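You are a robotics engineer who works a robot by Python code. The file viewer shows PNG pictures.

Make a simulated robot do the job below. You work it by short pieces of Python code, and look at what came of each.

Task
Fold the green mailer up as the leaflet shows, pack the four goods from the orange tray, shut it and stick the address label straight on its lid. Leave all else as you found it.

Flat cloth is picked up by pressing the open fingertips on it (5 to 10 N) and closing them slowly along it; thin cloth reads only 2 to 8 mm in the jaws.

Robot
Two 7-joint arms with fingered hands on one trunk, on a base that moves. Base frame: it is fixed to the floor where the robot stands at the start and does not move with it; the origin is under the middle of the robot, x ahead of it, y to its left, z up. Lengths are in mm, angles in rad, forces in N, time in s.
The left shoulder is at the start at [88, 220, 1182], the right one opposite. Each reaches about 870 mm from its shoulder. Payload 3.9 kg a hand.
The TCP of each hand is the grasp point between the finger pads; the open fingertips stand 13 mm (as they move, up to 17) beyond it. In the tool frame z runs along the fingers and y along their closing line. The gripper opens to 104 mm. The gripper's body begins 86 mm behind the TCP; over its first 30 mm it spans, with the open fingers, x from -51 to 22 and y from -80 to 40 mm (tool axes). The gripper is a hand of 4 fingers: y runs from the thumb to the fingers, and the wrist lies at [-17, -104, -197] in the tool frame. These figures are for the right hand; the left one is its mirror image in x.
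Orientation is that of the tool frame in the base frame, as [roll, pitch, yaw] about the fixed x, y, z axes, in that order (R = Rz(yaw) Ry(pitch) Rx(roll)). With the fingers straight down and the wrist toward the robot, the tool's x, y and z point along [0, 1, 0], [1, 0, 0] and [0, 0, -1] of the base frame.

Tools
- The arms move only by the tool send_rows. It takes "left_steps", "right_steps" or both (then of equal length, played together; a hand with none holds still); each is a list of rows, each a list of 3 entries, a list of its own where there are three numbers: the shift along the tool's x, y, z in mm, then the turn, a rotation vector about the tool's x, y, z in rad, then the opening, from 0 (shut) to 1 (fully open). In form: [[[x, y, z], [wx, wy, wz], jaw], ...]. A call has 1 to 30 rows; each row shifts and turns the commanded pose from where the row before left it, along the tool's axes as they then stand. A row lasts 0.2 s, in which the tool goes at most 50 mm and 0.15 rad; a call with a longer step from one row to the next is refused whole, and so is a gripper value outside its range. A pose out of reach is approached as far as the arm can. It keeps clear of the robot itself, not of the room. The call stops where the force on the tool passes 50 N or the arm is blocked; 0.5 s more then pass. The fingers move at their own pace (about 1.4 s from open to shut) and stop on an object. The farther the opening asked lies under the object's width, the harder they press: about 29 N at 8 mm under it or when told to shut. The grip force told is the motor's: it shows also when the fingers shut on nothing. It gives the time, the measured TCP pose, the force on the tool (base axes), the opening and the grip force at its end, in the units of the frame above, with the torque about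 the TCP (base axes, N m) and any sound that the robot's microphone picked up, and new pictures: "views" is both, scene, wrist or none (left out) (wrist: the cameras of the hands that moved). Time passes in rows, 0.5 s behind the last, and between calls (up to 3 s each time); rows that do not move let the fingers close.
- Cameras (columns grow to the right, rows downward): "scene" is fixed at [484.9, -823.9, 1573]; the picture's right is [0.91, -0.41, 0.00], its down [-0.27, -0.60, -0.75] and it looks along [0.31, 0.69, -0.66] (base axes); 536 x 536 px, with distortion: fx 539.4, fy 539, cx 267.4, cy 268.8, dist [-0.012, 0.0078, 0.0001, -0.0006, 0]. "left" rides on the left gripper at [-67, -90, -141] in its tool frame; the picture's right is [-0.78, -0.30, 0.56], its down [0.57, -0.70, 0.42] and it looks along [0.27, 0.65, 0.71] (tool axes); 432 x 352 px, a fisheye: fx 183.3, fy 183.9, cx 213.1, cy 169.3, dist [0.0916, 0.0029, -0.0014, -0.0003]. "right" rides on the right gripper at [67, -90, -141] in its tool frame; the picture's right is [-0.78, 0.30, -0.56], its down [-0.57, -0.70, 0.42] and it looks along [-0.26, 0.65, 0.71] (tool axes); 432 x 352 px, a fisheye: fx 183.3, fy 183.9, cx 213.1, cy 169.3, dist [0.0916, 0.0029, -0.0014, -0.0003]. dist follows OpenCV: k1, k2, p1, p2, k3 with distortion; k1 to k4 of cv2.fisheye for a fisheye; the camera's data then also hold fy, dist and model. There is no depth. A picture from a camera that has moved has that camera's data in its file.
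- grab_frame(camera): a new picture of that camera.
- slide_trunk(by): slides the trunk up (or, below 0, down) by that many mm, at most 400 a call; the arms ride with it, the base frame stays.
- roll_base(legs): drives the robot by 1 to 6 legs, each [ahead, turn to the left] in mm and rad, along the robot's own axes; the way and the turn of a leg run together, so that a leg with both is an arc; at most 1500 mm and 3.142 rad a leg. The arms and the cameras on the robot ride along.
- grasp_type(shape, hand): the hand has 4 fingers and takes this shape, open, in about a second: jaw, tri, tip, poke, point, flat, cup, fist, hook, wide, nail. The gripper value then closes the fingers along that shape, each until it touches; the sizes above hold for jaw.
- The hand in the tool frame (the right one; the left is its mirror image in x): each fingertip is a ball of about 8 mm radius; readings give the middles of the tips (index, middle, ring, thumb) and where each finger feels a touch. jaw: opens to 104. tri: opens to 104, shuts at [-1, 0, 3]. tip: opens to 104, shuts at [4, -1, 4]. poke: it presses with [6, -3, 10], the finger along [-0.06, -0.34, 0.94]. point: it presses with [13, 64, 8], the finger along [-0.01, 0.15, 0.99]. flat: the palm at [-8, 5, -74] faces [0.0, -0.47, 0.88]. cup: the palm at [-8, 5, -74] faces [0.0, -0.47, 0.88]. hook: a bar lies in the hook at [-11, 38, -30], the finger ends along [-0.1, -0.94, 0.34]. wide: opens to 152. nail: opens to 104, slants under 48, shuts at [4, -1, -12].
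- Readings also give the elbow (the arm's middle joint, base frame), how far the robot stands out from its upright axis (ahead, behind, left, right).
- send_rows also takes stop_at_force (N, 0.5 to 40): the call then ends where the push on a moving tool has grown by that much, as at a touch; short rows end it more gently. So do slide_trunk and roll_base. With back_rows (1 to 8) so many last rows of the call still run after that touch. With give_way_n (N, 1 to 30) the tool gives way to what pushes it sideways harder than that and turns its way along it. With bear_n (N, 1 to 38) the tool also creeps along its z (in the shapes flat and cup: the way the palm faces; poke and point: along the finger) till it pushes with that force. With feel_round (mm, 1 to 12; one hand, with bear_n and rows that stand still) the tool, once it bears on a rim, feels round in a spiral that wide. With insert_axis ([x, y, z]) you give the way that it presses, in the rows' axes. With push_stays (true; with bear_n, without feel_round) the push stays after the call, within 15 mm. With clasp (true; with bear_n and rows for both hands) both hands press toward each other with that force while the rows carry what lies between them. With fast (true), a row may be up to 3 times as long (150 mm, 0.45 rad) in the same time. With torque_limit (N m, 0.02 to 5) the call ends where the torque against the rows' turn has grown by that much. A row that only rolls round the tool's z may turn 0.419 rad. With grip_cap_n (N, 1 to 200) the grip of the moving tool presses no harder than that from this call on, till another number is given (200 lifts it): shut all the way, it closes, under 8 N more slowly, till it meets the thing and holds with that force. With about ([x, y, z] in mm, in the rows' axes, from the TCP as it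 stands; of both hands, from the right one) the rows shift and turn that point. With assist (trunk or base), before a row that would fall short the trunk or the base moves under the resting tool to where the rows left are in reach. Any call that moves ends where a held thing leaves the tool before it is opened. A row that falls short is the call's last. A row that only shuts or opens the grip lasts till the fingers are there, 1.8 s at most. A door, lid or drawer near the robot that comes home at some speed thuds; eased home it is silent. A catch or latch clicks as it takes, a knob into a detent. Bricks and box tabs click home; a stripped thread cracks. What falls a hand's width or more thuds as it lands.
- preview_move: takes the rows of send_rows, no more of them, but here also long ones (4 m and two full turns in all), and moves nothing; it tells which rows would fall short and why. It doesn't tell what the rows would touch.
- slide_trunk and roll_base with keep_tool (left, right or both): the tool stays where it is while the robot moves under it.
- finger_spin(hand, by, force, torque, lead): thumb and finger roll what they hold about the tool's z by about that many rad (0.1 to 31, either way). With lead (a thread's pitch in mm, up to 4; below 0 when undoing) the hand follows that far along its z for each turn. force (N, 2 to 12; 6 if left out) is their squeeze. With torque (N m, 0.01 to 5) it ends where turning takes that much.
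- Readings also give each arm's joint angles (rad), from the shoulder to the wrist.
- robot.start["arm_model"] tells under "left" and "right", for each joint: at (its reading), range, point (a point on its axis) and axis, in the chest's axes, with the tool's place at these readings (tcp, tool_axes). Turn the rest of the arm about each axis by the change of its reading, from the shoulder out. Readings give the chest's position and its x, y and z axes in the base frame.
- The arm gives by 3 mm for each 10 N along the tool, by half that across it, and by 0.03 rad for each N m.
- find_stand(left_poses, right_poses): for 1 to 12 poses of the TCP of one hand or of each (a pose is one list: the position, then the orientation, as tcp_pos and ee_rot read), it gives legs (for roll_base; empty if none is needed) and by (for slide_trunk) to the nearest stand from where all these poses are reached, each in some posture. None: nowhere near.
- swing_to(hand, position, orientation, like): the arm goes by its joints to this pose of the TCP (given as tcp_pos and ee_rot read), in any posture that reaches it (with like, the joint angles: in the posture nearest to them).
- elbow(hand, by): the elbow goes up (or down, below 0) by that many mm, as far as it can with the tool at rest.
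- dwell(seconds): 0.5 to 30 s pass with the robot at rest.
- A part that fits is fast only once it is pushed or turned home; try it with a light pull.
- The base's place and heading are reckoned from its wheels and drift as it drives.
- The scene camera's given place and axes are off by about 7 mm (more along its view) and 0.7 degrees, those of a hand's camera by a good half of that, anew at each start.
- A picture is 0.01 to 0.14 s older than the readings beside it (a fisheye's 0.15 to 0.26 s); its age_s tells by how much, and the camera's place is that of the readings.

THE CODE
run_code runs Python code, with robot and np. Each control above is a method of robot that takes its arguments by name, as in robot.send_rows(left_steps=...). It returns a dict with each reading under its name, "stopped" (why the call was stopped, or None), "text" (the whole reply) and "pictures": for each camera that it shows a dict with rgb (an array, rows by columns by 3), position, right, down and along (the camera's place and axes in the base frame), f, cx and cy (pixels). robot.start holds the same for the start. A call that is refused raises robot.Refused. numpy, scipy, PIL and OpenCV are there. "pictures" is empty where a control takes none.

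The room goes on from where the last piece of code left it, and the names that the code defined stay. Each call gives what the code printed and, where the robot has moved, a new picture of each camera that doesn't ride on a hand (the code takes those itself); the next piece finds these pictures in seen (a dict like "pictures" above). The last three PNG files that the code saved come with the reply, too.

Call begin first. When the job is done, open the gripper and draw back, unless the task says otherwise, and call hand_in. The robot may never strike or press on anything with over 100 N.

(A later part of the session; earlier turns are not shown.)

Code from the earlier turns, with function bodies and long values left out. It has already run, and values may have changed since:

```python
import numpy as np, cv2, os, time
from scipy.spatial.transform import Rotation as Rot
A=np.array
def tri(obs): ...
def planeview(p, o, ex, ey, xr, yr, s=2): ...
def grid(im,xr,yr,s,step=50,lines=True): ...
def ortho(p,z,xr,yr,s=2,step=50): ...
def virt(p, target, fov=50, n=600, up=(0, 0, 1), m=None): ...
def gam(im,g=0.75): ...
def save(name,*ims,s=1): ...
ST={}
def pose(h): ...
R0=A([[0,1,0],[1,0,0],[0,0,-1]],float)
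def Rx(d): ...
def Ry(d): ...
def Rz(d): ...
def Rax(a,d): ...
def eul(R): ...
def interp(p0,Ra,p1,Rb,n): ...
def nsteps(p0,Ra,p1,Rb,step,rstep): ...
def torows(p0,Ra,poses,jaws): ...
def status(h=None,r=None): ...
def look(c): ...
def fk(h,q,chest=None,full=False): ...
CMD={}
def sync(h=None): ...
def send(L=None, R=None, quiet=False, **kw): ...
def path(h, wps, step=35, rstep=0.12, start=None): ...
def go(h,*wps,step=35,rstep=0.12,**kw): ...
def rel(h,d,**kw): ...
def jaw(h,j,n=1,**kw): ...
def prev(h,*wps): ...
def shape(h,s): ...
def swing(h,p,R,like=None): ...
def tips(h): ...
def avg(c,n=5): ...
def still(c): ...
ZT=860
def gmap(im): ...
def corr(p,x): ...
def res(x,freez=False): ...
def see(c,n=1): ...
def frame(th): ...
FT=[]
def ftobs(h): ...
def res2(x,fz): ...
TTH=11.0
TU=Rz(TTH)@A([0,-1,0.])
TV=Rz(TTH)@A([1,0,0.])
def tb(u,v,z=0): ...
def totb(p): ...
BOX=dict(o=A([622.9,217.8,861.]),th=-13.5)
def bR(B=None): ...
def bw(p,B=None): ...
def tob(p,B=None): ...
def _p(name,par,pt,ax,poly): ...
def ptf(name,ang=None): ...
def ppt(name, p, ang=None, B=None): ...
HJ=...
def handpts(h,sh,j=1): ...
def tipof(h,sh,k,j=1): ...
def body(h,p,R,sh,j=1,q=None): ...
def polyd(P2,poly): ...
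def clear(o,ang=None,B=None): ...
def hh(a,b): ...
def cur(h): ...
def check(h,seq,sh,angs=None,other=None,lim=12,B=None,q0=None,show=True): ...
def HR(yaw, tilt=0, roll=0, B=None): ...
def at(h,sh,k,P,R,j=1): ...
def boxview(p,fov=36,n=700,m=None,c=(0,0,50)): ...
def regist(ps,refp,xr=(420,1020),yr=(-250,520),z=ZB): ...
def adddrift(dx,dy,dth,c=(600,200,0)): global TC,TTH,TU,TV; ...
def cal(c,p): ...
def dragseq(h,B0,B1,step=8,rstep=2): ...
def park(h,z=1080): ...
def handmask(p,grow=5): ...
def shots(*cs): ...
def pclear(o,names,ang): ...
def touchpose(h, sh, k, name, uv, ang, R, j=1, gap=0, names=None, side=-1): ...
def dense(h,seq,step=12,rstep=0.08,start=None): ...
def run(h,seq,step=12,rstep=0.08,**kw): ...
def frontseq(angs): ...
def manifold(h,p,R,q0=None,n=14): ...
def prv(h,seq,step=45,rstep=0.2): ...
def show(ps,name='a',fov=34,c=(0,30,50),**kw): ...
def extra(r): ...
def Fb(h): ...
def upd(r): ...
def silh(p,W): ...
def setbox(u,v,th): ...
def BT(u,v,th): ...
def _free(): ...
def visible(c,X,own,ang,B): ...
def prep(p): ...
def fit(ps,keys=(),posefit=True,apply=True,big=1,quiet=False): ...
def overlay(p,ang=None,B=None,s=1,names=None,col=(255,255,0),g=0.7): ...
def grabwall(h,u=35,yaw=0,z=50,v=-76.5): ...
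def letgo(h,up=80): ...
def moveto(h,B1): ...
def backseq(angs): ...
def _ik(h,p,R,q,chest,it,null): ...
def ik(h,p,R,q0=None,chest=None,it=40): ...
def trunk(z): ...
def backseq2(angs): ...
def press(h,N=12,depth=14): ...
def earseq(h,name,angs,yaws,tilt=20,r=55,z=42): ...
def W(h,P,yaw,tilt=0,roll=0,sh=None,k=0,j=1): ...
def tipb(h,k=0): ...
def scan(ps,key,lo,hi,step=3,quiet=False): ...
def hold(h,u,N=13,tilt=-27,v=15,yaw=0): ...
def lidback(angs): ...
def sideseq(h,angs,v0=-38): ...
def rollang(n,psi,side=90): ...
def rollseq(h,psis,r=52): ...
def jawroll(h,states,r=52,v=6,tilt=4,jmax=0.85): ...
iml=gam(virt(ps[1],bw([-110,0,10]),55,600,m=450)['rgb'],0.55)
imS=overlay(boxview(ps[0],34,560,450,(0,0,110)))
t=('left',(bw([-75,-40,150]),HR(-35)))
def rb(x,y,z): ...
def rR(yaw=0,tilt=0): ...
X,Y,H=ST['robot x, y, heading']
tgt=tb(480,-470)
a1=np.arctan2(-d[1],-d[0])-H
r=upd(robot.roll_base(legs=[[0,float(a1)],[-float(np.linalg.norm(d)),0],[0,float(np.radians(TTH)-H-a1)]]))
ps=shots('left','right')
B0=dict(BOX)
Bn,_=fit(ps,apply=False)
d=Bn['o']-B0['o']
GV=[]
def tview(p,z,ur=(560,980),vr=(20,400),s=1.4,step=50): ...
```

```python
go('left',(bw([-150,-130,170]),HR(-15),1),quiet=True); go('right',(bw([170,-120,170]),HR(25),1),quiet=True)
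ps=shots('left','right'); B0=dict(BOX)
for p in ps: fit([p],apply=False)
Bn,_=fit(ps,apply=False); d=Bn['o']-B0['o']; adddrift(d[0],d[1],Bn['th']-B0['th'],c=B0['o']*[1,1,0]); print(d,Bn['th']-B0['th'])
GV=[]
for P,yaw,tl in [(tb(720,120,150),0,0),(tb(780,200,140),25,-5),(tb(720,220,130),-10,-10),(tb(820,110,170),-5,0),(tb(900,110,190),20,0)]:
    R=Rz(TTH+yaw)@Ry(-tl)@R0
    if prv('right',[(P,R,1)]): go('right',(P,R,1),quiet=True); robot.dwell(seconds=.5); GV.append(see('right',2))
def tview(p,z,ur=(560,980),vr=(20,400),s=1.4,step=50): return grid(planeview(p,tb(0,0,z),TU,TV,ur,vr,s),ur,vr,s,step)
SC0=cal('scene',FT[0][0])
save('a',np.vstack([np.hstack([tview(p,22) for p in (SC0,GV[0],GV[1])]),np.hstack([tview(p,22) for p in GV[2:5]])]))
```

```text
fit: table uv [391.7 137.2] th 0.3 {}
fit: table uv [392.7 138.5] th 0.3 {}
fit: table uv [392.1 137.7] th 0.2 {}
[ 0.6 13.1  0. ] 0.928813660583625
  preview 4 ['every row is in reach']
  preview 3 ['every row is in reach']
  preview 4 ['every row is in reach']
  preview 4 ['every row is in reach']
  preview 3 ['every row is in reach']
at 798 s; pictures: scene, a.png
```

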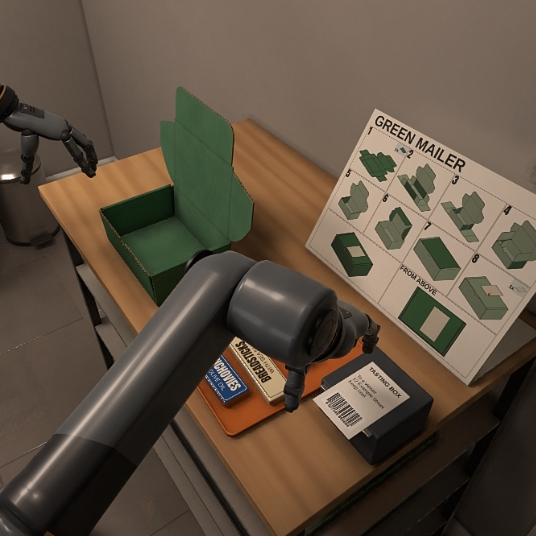

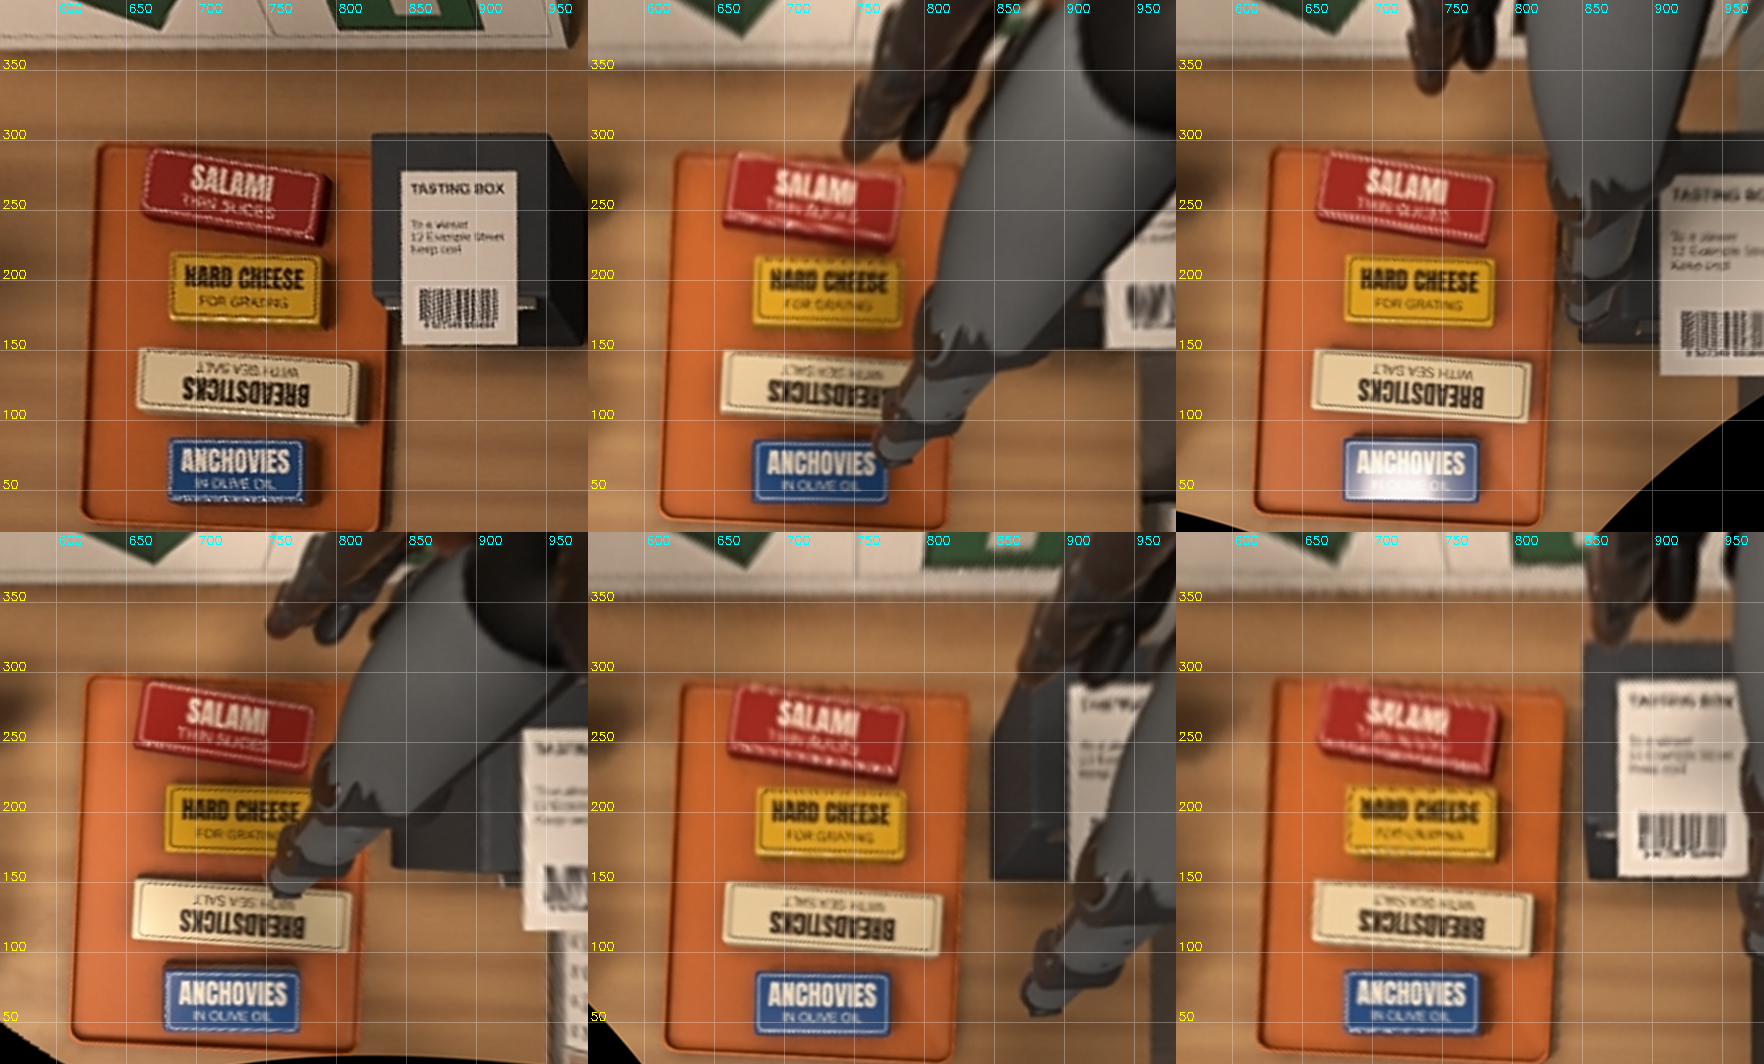

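```python
def sweep(ps,ur,vr,zs):
    sc=[]
    for z in zs:
        ims=[cv2.GaussianBlur(planeview(p,tb(0,0,z),TU,TV,ur,vr,1.5).astype(np.float32).mean(2),(0,0),1.2) for p in ps]; ims=[(i-i.mean())/i.std() for i in ims]
        sc.append(np.mean([(a*b).mean() for i,a in enumerate(ims) for b in ims[:i]]))
    i=int(np.argmax(sc)); return zs[i],round(float(sc[i]),2)
zs=np.arange(8,40,0.5); vs=[SC0,GV[1],GV[3],GV[4]]
print('anch',sweep(vs+[GV[2]],(688,770),(50,84),zs),'bread',sweep(vs,(680,790),(108,142),zs),'cheese',sweep(vs,(690,780),(175,212),zs),'sal',sweep(vs+[GV[2]],(685,765),(243,280),zs))
print('label',sweep([SC0,GV[4]],(885,935),(165,260),np.arange(40,130,1.)))
ur=(610,830);vr=(25,305)
save('a',tview(GV[1],21,ur,vr,3.2,10))
```

```text
anch (np.float64(21.5), 0.73) bread (np.float64(22.0), 0.89) cheese (np.float64(21.5), 0.85) sal (np.float64(19.0), 0.86)
label (np.float64(77.0), 0.96)
at 798 s; pictures: a.png
```

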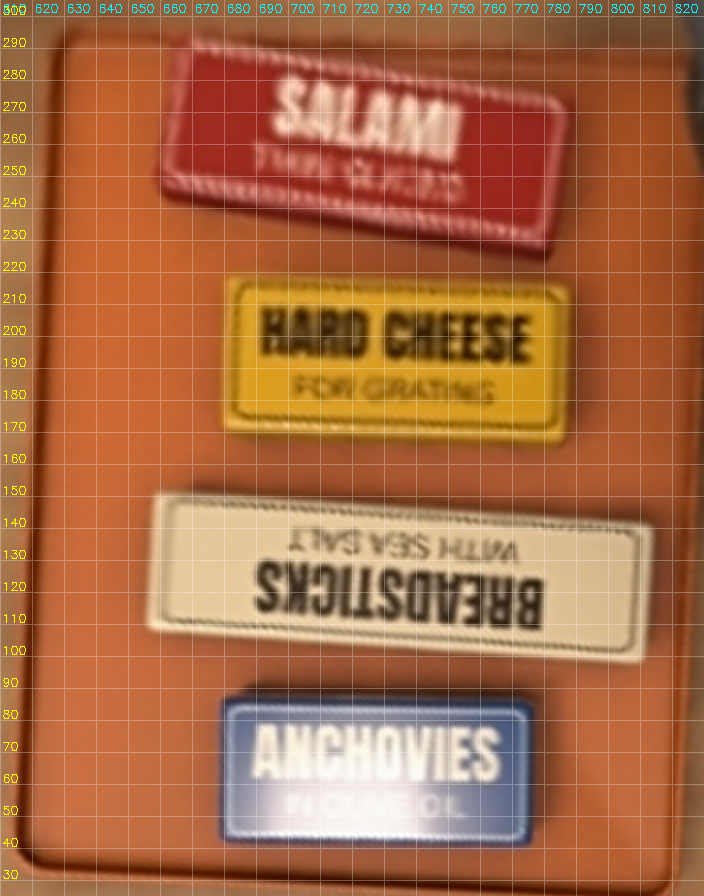

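```python
ims=[]
for z in (10,):
  for ur,vr in [((605,725),(25,105)),((615,735),(240,320))]:
    ims.append(np.hstack([gam(tview(p,z,ur,vr,3.6,10),0.7) for p in (SC0,GV[1],GV[2],GV[4])]))
save('a',np.vstack(ims))
print([totb(p['position']) for p in (SC0,GV[1],GV[2],GV[4])])
```

```text
[array([1192. , -170.2,  713.4]), array([755. , 101.1, 288.9]), array([644.9, 168.1, 284.9]), array([868.9,   0.6, 331.9])]
at 798 s; pictures: a.png
```

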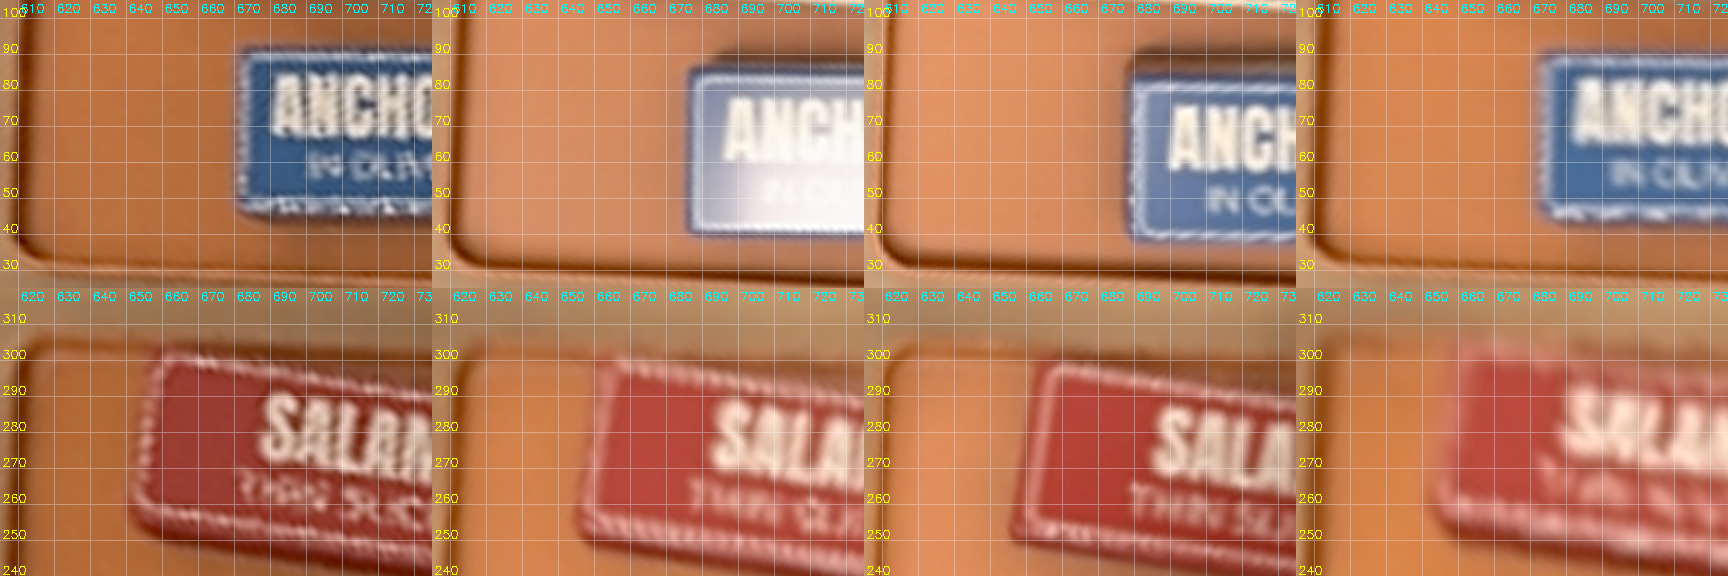

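```python
G={'anch':dict(c=(728,64.3),a=-1,L=98,W=45.5,top=21.5),'bread':dict(c=(735.2,124.5),a=-3.7,L=157,W=43,top=22),'cheese':dict(c=(734,192.6),a=-1.7,L=108.5,W=48.5,top=21.5),'sal':dict(c=(724,261.5),a=-9.2,L=126,W=47.5,top=19)}
MOVING=['right']
go('right',(tb(740,150,130),Rz(TTH)@R0),quiet=True); shape('right','tri')
HJ['tri0']=[HJ['jaw0'][0],HJ['jaw0'][1],HJ['tip0'][2],HJ['jaw0'][3]]; HJ['tri1']=[HJ['jaw1'][0],HJ['jaw1'][1],HJ['tip0'][2],HJ['jaw1'][3]]
def ttips(h='right'): return np.round([totb(x) for x in tips(h)],1).tolist()
def hover(g,j,z=45,dv=0,du=0):
    R=Rz(TTH+g['a'])@R0; jaw('right',j,n=2,quiet=True); f=A(ST['right_fingertips']); mid=(f[3]+(f[0]+f[1])/2)/2; mid[2]=f[[0,1,3],2].max()
    P=tb(g['c'][0]+du,g['c'][1]+dv,z)-R@mid; go('right',(P+[0,0,50],R),(P,R),step=25,quiet=True); print(ST['right_opening'],f.tolist()); print(ttips()); return mid
mid=hover(G['cheese'],0.52,du=-2)
p=see('right'); robot.dwell(seconds=.5); p=see('right')
save('a',gam(virt(p,tb(734,192,20),60,600,m=480)['rgb']))
```

```text
53.7 [[10.0, 34.1, 4.0], [-11.4, 34.5, 3.1], [-30.0, -6.1, -54.9], [-0.3, -34.5, 3.7]]
[[723.7, 227.4, 45.0], [745.8, 226.2, 45.7], [763.4, 185.0, 103.5], [732.1, 156.0, 45.8]]
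at 807 s; pictures: scene, a.png
```

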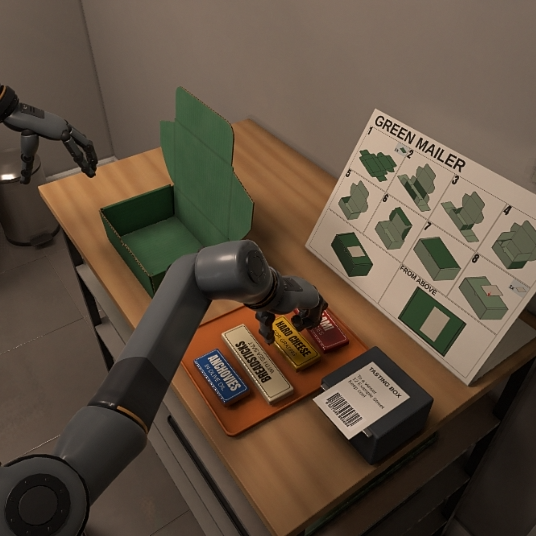

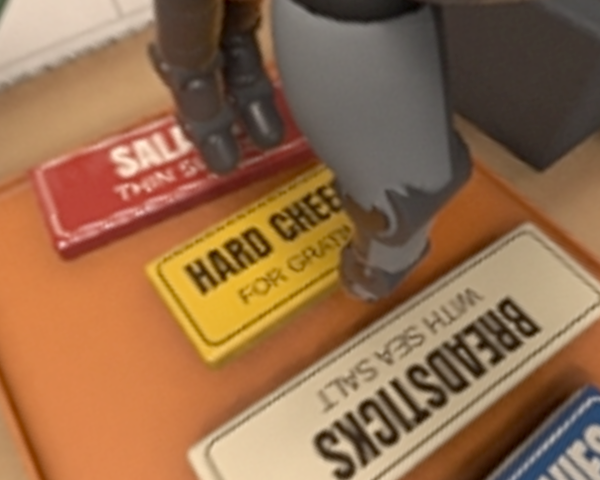

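```python
def grab(dz=-31.5,cap=18,lift=45):
    r=rel('right',[0,0,dz],step=4,stop_at_force=6); print(Fb('right'),ttips())
    r=jaw('right',0,n=2,grip_cap_n=cap); print('grip',ST['right_opening'],ST['right_grip_force'],Fb('right'),ttips())
    z0=totb(pose('right')[0])[2]
    r=rel('right',[0,0,lift],step=8); print('lift',ST['right_opening'],ST['right_grip_force'],Fb('right')); return z0
rel('right',-0.6*TV,quiet=True)
z0=grab(); print(z0)
robot.dwell(seconds=.5); p=see('right'); tp,tR=pose('right'); save('a',gam(virt(p,tp,75,600,m=480)['rgb']))
```

```text
>> right_touch: [-, [-12.1, 45.7, 1.8], -, -]
[-0.6  0.2  1.5] [[722.7, 225.5, 15.1], [743.7, 224.1, 15.3], [762.2, 182.9, 73.6], [731.1, 154.1, 15.7]]
  >> left_mean force: [-0.08, -0.16, 0.04] | right_mean force: [-0.18, 0.04, 0.53] | right_touch: [[8.4, 25.0, 3.5], [-11.0, 24.3, 4.2], -, [0.2, -26.1, 2.6]]
grip 43.6 18.1 [ 0.3  0.3 -0.8] [[723.2, 221.4, 12.3], [744.0, 221.2, 13.2], [761.3, 183.8, 77.4], [731.5, 160.7, 13.6]]
  >> right_touch: [[8.5, 25.0, 4.1], [-10.8, 24.1, 4.1], -, [0.1, -25.0, 3.0]]
lift 43.6 17.8 [ 0.4  0.5 -0.7]
16.799999999999955
at 813 s; pictures: scene, a.png
```

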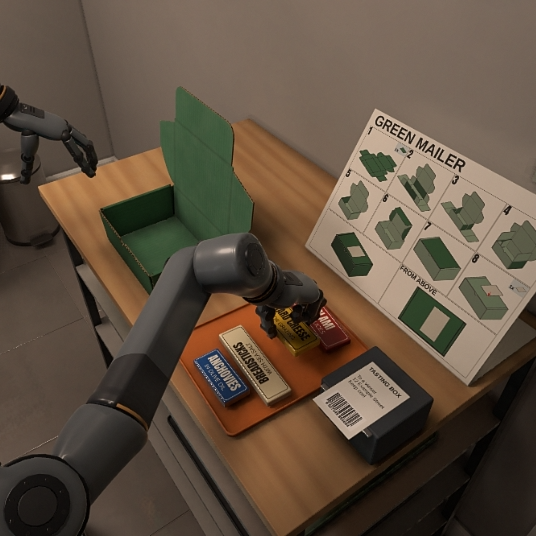

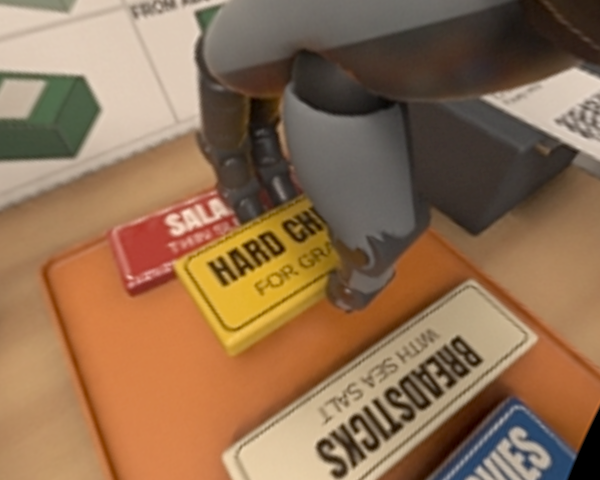

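```python
def carry(u,v,zt,yaw=0,jopen=None,du=0):
    R=HR(yaw); p=CMD['right'][0]; zc=135
    P=bw([u,v,0]); P[2]=ZT+zt
    sq=[(A([p[0],p[1],ZT+zc]),None,0),(bw([215,-25,zc]),HR(yaw*0.5),0),(bw([u,min(v,0)-5*(yaw==0),zc]),R,0),(bw([u,v,zc-40]),R,0),(P+[0,0,10],R,0)]
    sq=[(a,b if b is not None else CMD['right'][1],c) for a,b,c in sq]
    d=path('right',sq,20,.1); check('right',[(a,b,.45) for a,b,c in d],'tri',lim=15)
    if not prv('right',sq): return False
    run('right',sq[:3],step=25,rstep=.1,quiet=True); r=run('right',sq[3:],step=8,stop_at_force=5,quiet=True); print('held',ST['right_opening'],Fb('right'))
    if r['stopped']: return False
    r=rel('right',[0,0,-14],step=1.5,stop_at_force=2.5,quiet=True); print('down at',totb(pose('right')[0])[2],Fb('right'))
    return True
if carry(0,10,z0):
    jaw('right',.5,n=2,quiet=True); rel('right',[0,0,30],step=8,quiet=True)
    ps=shots(); fit(ps,['back','lid']); show(ps,fov=30,c=(0,0,70))
```

```text
right ik 0.0 margin (0.4, 6) | back 11 mid2@29, floor 12 mid@29, lid 12 mid2@28, table 15 mid@29, OTHER 23 cam-idx2@29
  preview 14 ['every row is in reach']
held 43.6 [ 0.4 -0.3 -1. ]
  STOP: stopped in row 10 (right hand): the force on the tool changed by as much as was asked; the commanded pose now lies on the row's line, as far along as the tool got
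down at 15.5 [ 0.1 -0.3  0.2]
fit: table uv [404.2 134.7] th -0.7 {'back': 85.9, 'lid': -2.6}
at 828 s; pictures: scene, a.png
```

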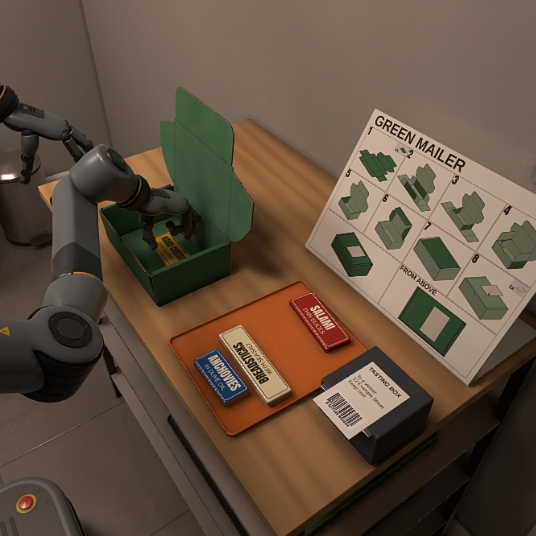

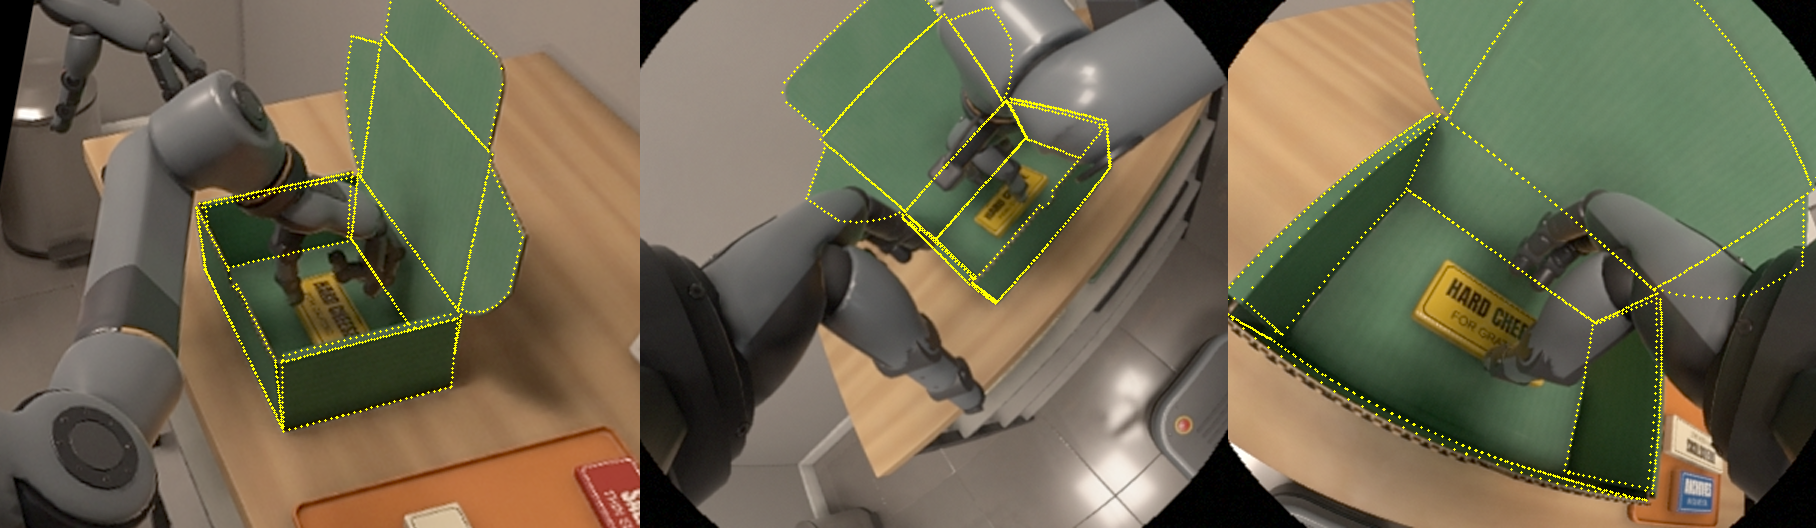

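```python
go('left',(bw([-260,-110,200]),HR(-20),1),quiet=True)
def thumbpush(u,v0,v1,z=11.5,tilt=28,j=.25):
    jaw('right',j,n=2,quiet=True); R=HR(0,tilt); f=A(ST['right_fingertips'])
    P=lambda v,zz:(bw([u,v,zz])-R@f[3],R,j)
    sq=[P(v0+10,z+40),P(v0,z+25),P(v0,z),P(v1,z),P(v1-6,z+3),P(v1-12,z+45)]
    print('finger heights over thumb',((f-f[3])@R.T)[:,2]); q,w=check('right',path('right',sq,6),'tri',lim=15); return sq
sq=thumbpush(0,-28,13)
```

```text
finger heights over thumb [19.8 19.  57.4  0. ]
right ik 0.0 margin (0.62, 6) | front -3 thumb2@13, floor 4 thumb@13, table 6 thumb@13, back 13 mid2@20, OTHER 146 cam-idx@0
at 831 s; pictures: scene
```

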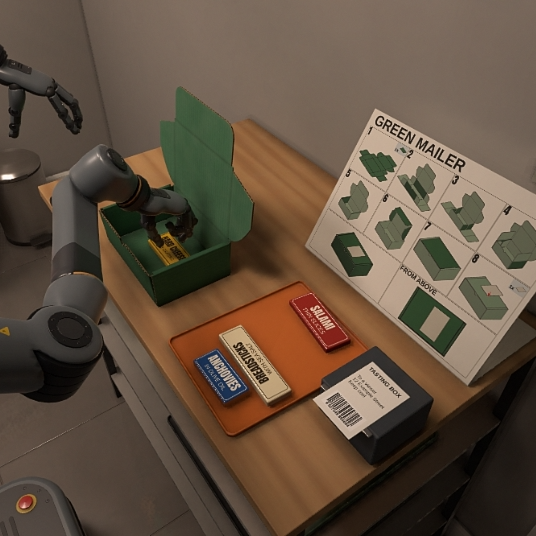

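```python
def bview(p,z,ur=(-130,130),vr=(-95,95),s=2.4,step=20): return grid(gam(planeview(p,bw([0,0,z]),bR()[:,0],bR()[:,1],ur,vr,s),0.7),ur,vr,s,step)
save('a',bview(ps[2],19.5),bview(ps[1],19.5))
sq=thumbpush(0,-25,13,tilt=21,j=.36)
```

```text
finger heights over thumb [18.3 18.7 61.2  0. ]
right ik 0.0 margin (0.62, 6) | back -1 mid2@19, lid 4 mid2@19, floor 4 thumb@12, table 6 thumb@12, front 14 thumb2@12, OTHER 145 cam-idx@0
at 832 s; pictures: scene, a.png
```

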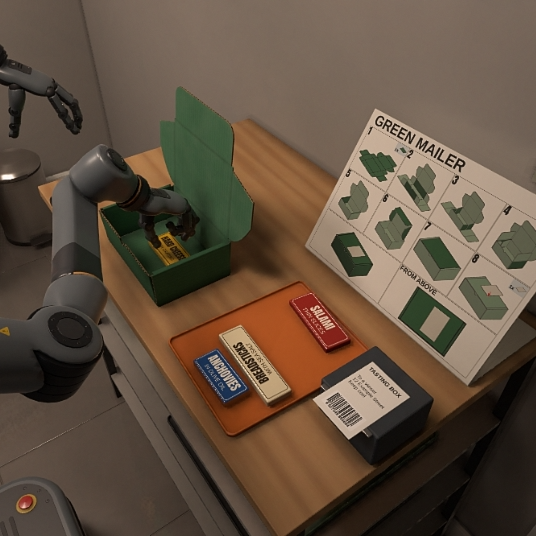

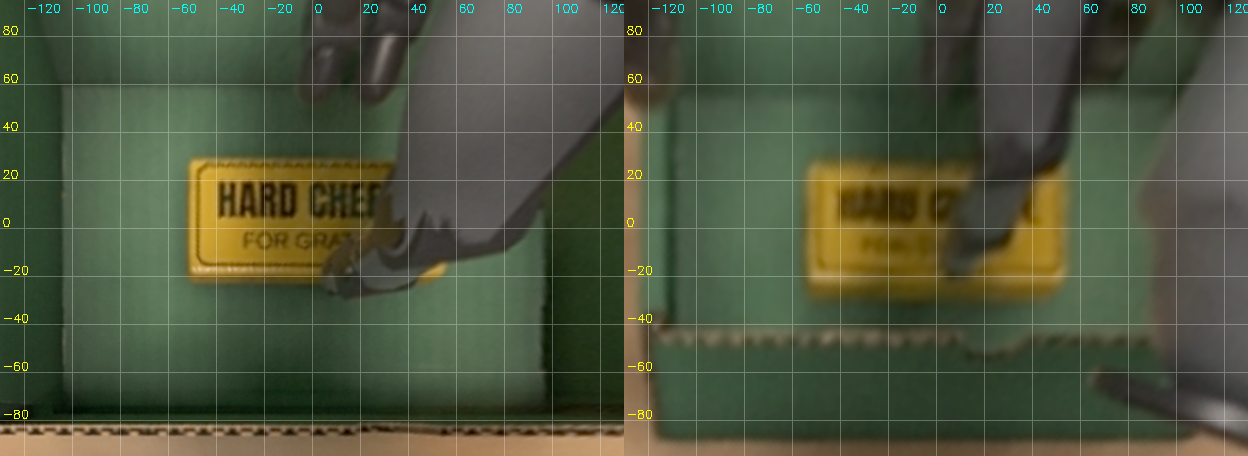

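```python
_send=send
def send(L=None,R=None,quiet=False,**kw):
    for h,s in (('left',L),('right',R)):
        if s:
            p,Rm=pose(h)
            if np.linalg.norm(ST[h+'_contact_force'])<2.5 and (np.linalg.norm(p-CMD[h][0])>2.2 or np.linalg.norm(Rot.from_matrix(Rm.T@CMD[h][1]).as_rotvec())>0.014): CMD[h]=(p,Rm)
    return _send(L,R,quiet,**kw)
print(tob(CMD['right'][0]),tob(pose('right')[0]))
sq=thumbpush(1,-31,9,tilt=21,j=.36)
run('right',sq[:2],step=12,quiet=True); r=run('right',sq[2:4],step=4,stop_at_force=5,quiet=True); print(tipb('right',3),Fb('right')); run('right',sq[4:],step=8,quiet=True)
go('right',(bw([0,-15,135]),HR(0)),step=20,quiet=True)
ps=shots(); fit(ps); im=bview(ps[2],19.5)
go('right',(bw([215,-25,135]),HR(0)),quiet=True)
mid=hover(G['bread'],0.47,dv=1.5)
robot.dwell(seconds=.5); p=see('right'); save('a',im,tview(p,22,(620,830),(20,210),2.4,10))
```

```text
[ 1.1  9.  44. ] [ 2.5  9.9 44.1]
finger heights over thumb [18.3 18.7 61.2  0. ]
right ik 0.0 margin (0.62, 6) | back 3 mid2@19, floor 4 thumb@12, table 6 thumb@12, lid 7 mid2@19, front 8 thumb2@12, OTHER 146 cam-idx@0
[1.0, 10.0, 13.0] [-0.3  0.2 -0.6]
fit: table uv [404.2 134.7] th -0.7 {}
48.5 [[10.7, 31.9, 4.1], [-11.3, 32.4, 3.8], [-30.1, -7.2, -54.6], [0.4, -33.1, 2.9]]
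[[724.6, 158.2, 44.6], [746.6, 157.3, 44.9], [762.8, 116.6, 103.4], [730.8, 92.7, 45.8]]
at 847 s; pictures: scene, a.png
```

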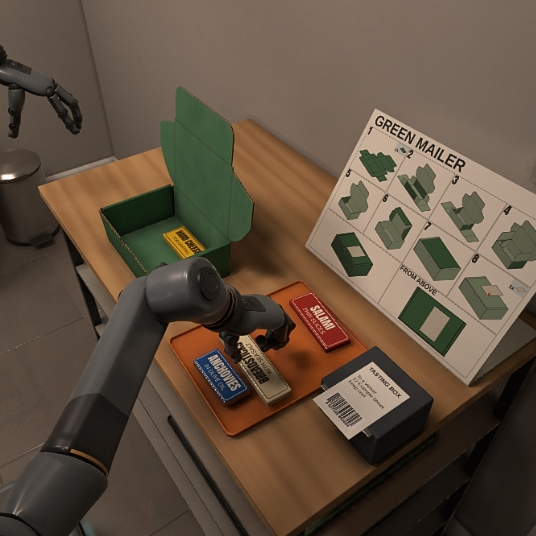

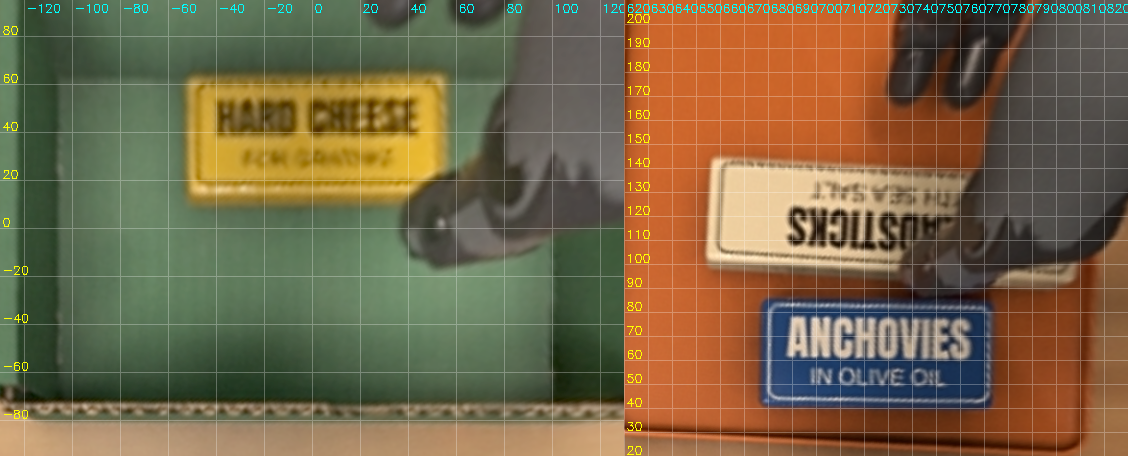

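```python
g=dict(c=(791,116),a=-2.7); mid=hover(g,0.54)
r=rel('right',[0,0,-31.5],step=4,stop_at_force=6,quiet=True); print(Fb('right'),ttips())
jaw('right',0,n=2,grip_cap_n=15,quiet=True); print(ST['right_opening'])
rel('right',TV*35+[0,0,1],step=5,quiet=True); jaw('right',.55,n=2,quiet=True); rel('right',[0,0,45],step=10,quiet=True)
go('right',(tb(800,170,110),),quiet=True)
robot.dwell(seconds=.5); p=see('right'); save('a',tview(p,22,(600,840),(20,310),2.6,20))
```

```text
55.0 [[9.8, 35.6, 4.2], [-11.5, 35.3, 3.3], [-30.1, -7.2, -54.6], [0.0, -36.9, 2.5]]
[[782.1, 152.4, 45.6], [803.4, 151.1, 46.5], [820.0, 107.8, 104.4], [788.6, 79.5, 47.3]]
[ 0.6 -0.5  0. ] [[781.8, 152.6, 14.1], [803.1, 151.3, 15.0], [819.7, 107.9, 72.9], [788.2, 79.7, 15.8]]
40.0
at 858 s; pictures: scene, a.png
```

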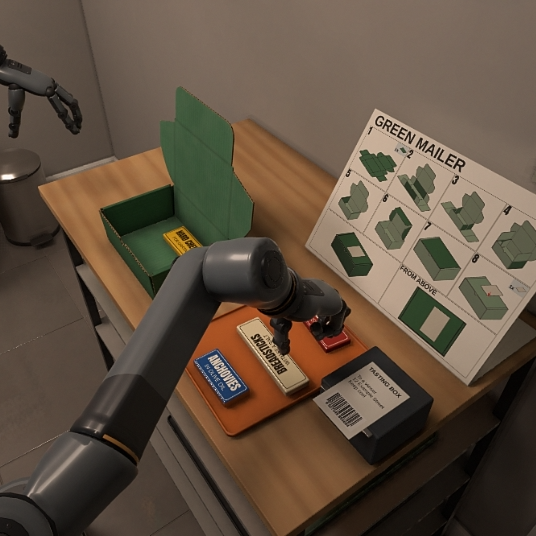

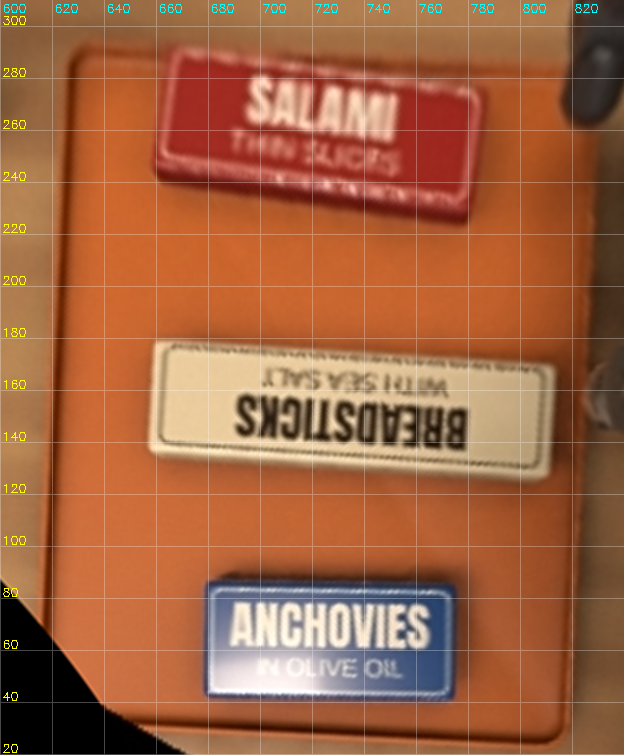

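```python
G['bread'].update(c=(735.3,153),a=-3.6); mid=hover(G['bread'],0.56); z0=grab()
if carry(0,-27,z0):
    jaw('right',.45,n=2,quiet=True); print(ST['right_opening']); rel('right',[0,0,25],step=6,quiet=True); go('right',(bw([0,-20,135]),HR(0)),step=20,quiet=True)
    ps=shots(); fit(ps); save('a',bview(ps[2],20))
```

```text
58.3 [[9.8, 37.1, 3.7], [-10.7, 36.1, 4.0], [-29.5, -7.2, -54.3], [-0.9, -38.6, 3.2]]
[[728.6, 193.6, 44.6], [749.0, 191.2, 44.3], [764.9, 146.8, 102.7], [734.4, 117.3, 45.1]]
  >> right_touch: [-, [-11.3, 35.9, 12.5], -, -]
[ 0.  -0.4  0.5] [[726.6, 191.4, 14.3], [747.0, 189.1, 14.0], [763.0, 144.5, 72.2], [732.4, 115.2, 14.6]]
  >> left_mean force: [0.24, 0.02, 0.12] | right_mean force: [0.2, -0.02, 0.56] | right_touch: [[8.6, 20.3, 5.0], [-10.9, 21.3, 4.1], -, [-1.4, -23.2, 3.1]]
grip 36.6 18.5 [-0.1  0.9  0.4] [[726.9, 180.3, 14.3], [746.4, 179.0, 14.0], [763.6, 144.8, 78.7], [733.5, 124.0, 14.6]]
  >> right_touch: [[9.7, 20.9, 3.6], [-10.3, 21.2, 4.2], -, [-0.9, -23.2, 3.1]]
lift 36.6 17.9 [-0.5 -0.1 -1.3]
right ik 0.0 margin (0.36, 6) | front 9 thumb2@28, floor 13 mid@28, OTHER 148 cam-palm@22
  preview 13 ['every row is in reach']
held 36.2 [ 0.4  0.7 -1.3]
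  STOP: stopped in row 10 (right hand): the force on the tool changed by as much as was asked; the commanded pose now lies on the row's line, as far along as the tool got
down at 18.600000000000023 [0.3 0.8 1. ]
48.8
fit: table uv [403.4 131. ] th -0.2 {}
at 882 s; pictures: scene, a.png
```

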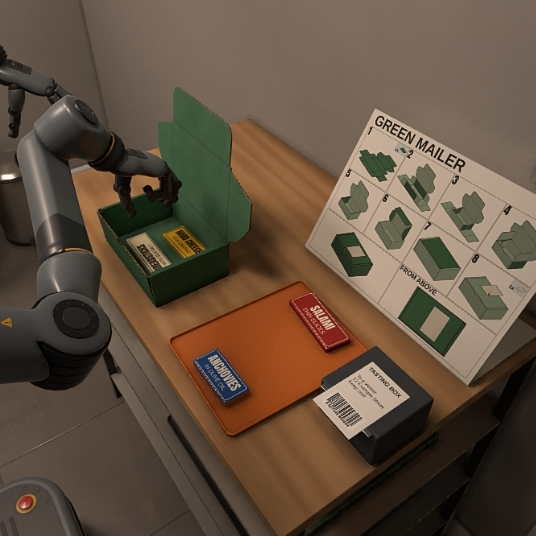

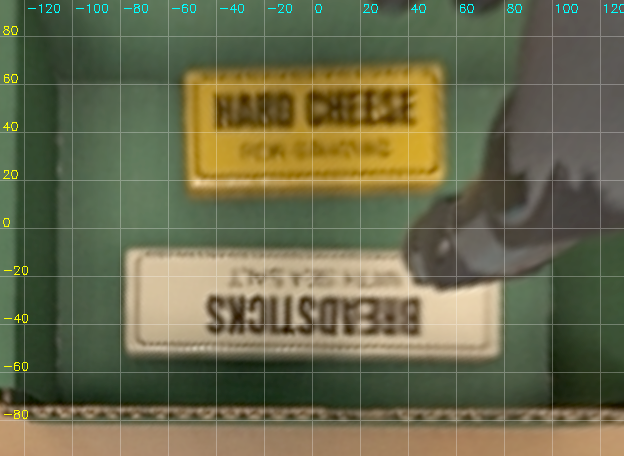

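```python
def edgepick(g,j,dv,slide):
    mid=hover(g,j,dv=dv)
    r=rel('right',[0,0,-27],step=3,stop_at_force=3,quiet=True); print(Fb('right'),ttips())
    jaw('right',0,n=2,grip_cap_n=10,quiet=True); print('first grip',ST['right_opening'],ttips())
    rel('right',TV*slide,step=5,quiet=True); jaw('right',.58,n=2,quiet=True)
    z=min(t[2] for t in ttips()); return grab(dz=13.5-z)
go('right',(bw([215,-25,135]),HR(0)),quiet=True)
z0=edgepick(G['anch'],0.52,1.5,30)
robot.dwell(seconds=.5); p=see('right'); tp,tR=pose('right'); save('a',gam(virt(p,tp,75,500,m=400)['rgb']))
```

```text
53.4 [[9.6, 33.0, 4.6], [-11.5, 35.1, 3.8], [-29.8, -7.1, -54.8], [-0.1, -34.1, 2.6]]
[[717.6, 101.0, 44.0], [738.7, 102.9, 44.8], [756.8, 60.5, 103.3], [726.7, 33.8, 46.0]]
[-1.   0.2  0.2] [[718.5, 98.1, 18.4], [739.7, 99.8, 19.1], [757.3, 57.2, 77.6], [726.6, 28.9, 19.3]]
first grip 42.3 [[719.7, 93.8, 18.3], [739.0, 93.5, 18.2], [757.4, 57.5, 83.9], [726.6, 34.5, 19.5]]
[-0.8  0.3 -0.3] [[718.1, 132.9, 14.2], [738.8, 132.4, 14.2], [757.7, 86.7, 72.0], [726.6, 55.0, 14.4]]
  >> left_mean force: [0.15, -0.11, -0.14] | right_mean force: [-0.04, 0.07, 0.09] | right_touch: [[8.5, 21.9, 3.9], [-11.4, 22.9, 3.9], -, [-0.2, -25.3, 3.1]]
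grip 39.0 17.8 [-0.4  0.2  0. ] [[718.5, 122.1, 14.7], [739.0, 121.1, 14.0], [757.7, 87.1, 77.4], [726.9, 63.4, 14.9]]
  >> right_touch: [[9.0, 22.0, 3.3], [-11.8, 22.3, 4.5], -, [0.1, -25.3, 3.1]]
lift 39.1 17.9 [ 0.  -0.3  0. ]
at 898 s; pictures: scene, a.png
```

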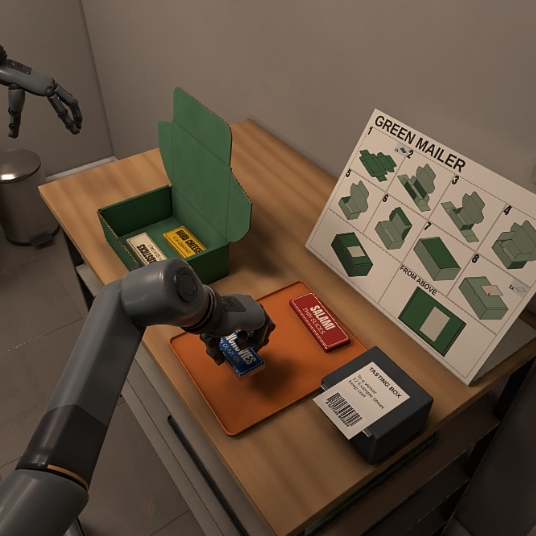

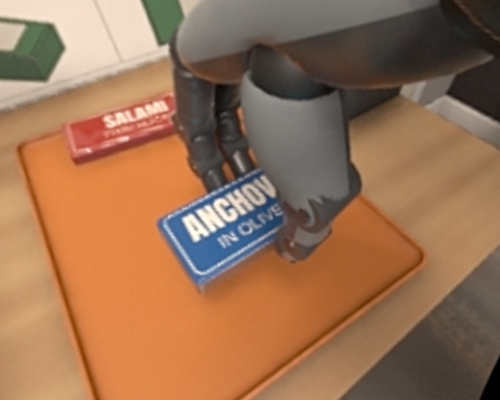

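```python
if carry(-33,5,z0+18,yaw=90):
    jaw('right',.5,n=2,quiet=True); print(ST['right_opening']); rel('right',[0,0,25],step=6,quiet=True); go('right',(bw([0,-10,135]),),step=20,quiet=True)
    ps=shots(); fit(ps); save('a',bview(ps[2],38),overlay(boxview(ps[0],26,500,456,(0,0,60))))
```

```text
right ik 0.0 margin (0.36, 4) | OTHER 144 mid2-idx@24
  preview 15 ['every row is in reach']
held 38.1 [ 1.4  0.1 -0.4]
down at 31.299999999999955 [ 0.1 -0.4 -0.1]
52.2
fit: table uv [404.5 132.3] th -0.4 {}
at 914 s; pictures: scene, a.png
```

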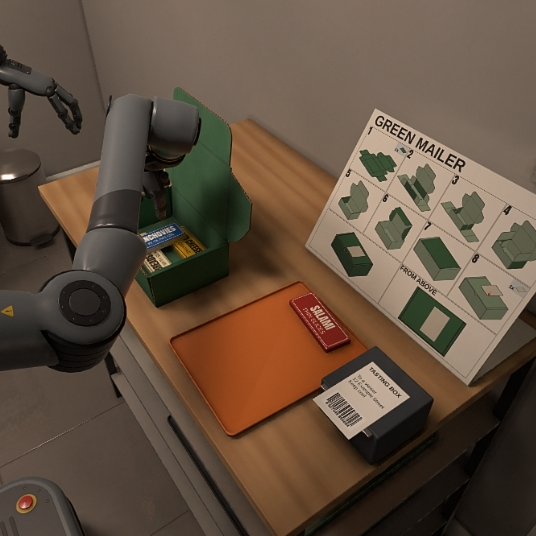

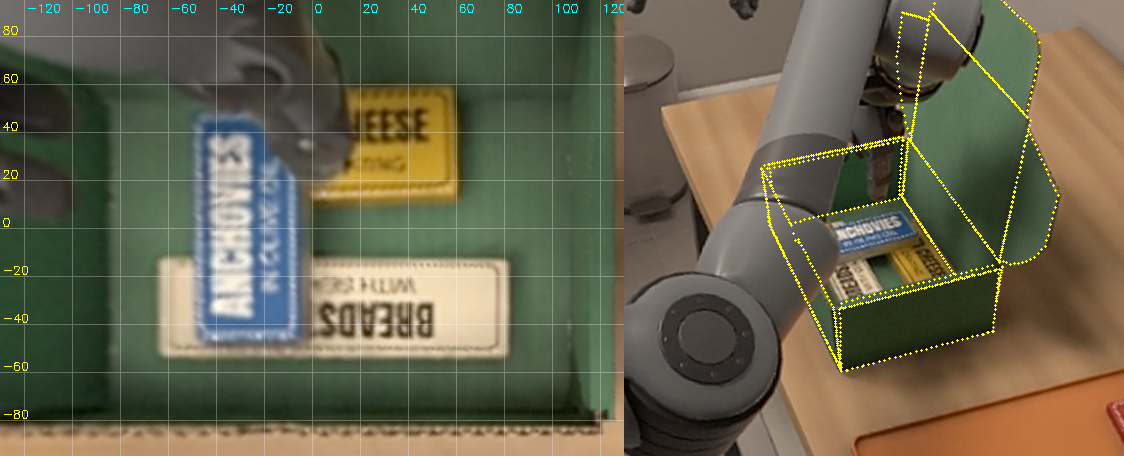

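```python
go('right',(bw([130,-40,140]),HR(60)),(bw([260,-20,135]),HR(10)),quiet=True)
G['sal'].update(c=(724,262),a=-8.3)
def edgepick(g,j,dv,slide,dz=-27):
    mid=hover(g,j,dv=dv)
    r=rel('right',[0,0,dz],step=3,stop_at_force=3,quiet=True); print(Fb('right'),ttips())
    jaw('right',0,n=2,grip_cap_n=10,quiet=True); print('first grip',ST['right_opening'],ttips())
    rel('right',TV*slide,step=5,quiet=True); jaw('right',.6,n=2,quiet=True)
    z=min(t[2] for t in ttips()); return grab(dz=13-z)
z0=edgepick(G['sal'],0.54,-2,-45,dz=-29)
robot.dwell(seconds=.5); p=see('right'); tp,tR=pose('right')
im=grid(gam(planeview(p,tp+tR@A([0,0,-1.]),-tR[:,0],tR[:,1],(-90,90),(-60,60),3)),(-90,90),(-60,60),3,20)
save('a',gam(virt(p,tp,75,500,m=400)['rgb']),im)
```

```text
55.3 [[11.1, 35.9, 4.0], [-10.8, 35.9, 3.4], [-30.5, -6.8, -54.4], [-0.3, -37.4, 3.6]]
[[719.5, 298.7, 44.2], [741.2, 295.6, 44.9], [754.3, 250.5, 102.7], [720.3, 224.6, 44.5]]
  STOP: stopped in row 10 (right hand): the force on the tool changed by as much as was asked; the commanded pose now lies on the row's line, as far along as the tool got
[ 0.3 -0.9  1.5] [[718.7, 299.6, 18.6], [740.4, 296.5, 19.3], [753.5, 251.3, 77.1], [719.4, 225.5, 18.9]]
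first grip 43.8 [[718.7, 293.9, 18.5], [739.4, 291.2, 18.4], [752.9, 252.1, 82.9], [720.4, 231.9, 19.1]]
[ 1.  -0.4  0.3] [[721.6, 256.6, 12.8], [742.4, 253.8, 13.9], [753.5, 205.5, 71.7], [720.8, 177.4, 13.8]]
  >> left_mean force: [-0.03, 0.18, 0.2] | right_mean force: [-0.1, 0.09, 0.06] | right_touch: [[9.8, 23.9, 4.0], [-11.3, 23.1, 3.9], -, [-0.4, -25.8, 3.1]]
grip 42.9 18.0 [0.3 0.  0.5] [[720.4, 247.4, 13.0], [740.7, 244.4, 12.8], [753.2, 206.5, 77.5], [720.3, 185.9, 13.5]]
  >> right_touch: [[10.2, 24.1, 4.1], [-9.6, 22.9, 3.9], -, [1.1, -25.8, 2.7]]
lift 42.9 18.1 [ 0.5  0.3 -0.8]
at 932 s; pictures: scene, a.png
```

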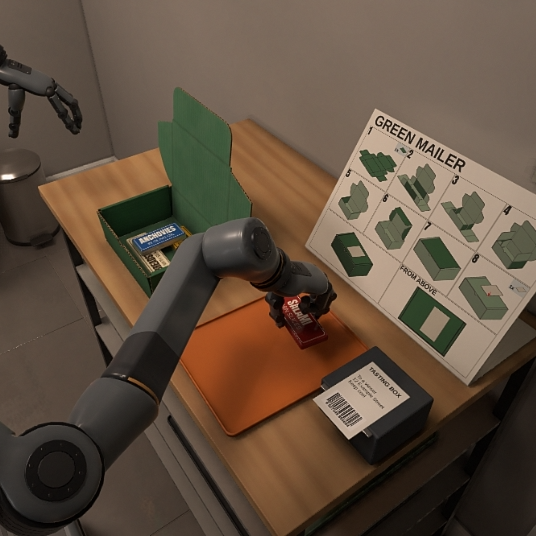

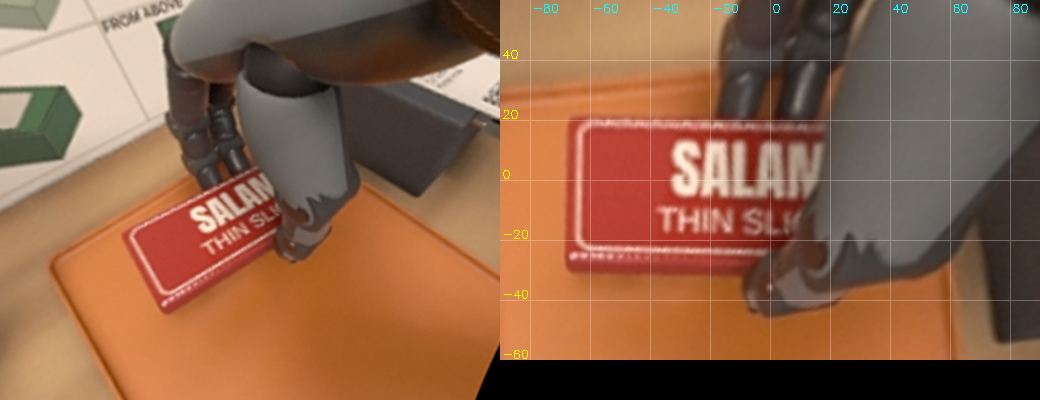

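```python
if carry(41,9,z0+18.5,yaw=90):
    jaw('right',.51,n=2,quiet=True); print(ST['right_opening']); rel('right',[0,0,25],step=6,quiet=True); go('right',(bw([45,-10,135]),),step=20,quiet=True)
    go('right',(bw([130,-60,150]),HR(45)),quiet=True)
    ps=shots(); fit(ps,['front','back','lid']); save('a',bview(ps[2],37),gam(boxview(ps[0],20,500,456,(0,0,50))['rgb']))
```

```text
right ik 0.0 margin (0.51, 4) | OTHER 215 mid2-idx@22
  preview 14 ['every row is in reach']
held 42.3 [ 0.5 -0.6 -0.1]
down at 32.0 [-0.9 -1.1 -1.4]
53.4
fit: table uv [404.1 130.9] th -0.7 {'front': 85.7, 'back': 87.4, 'lid': -4.6}
at 950 s; pictures: scene, a.png
```

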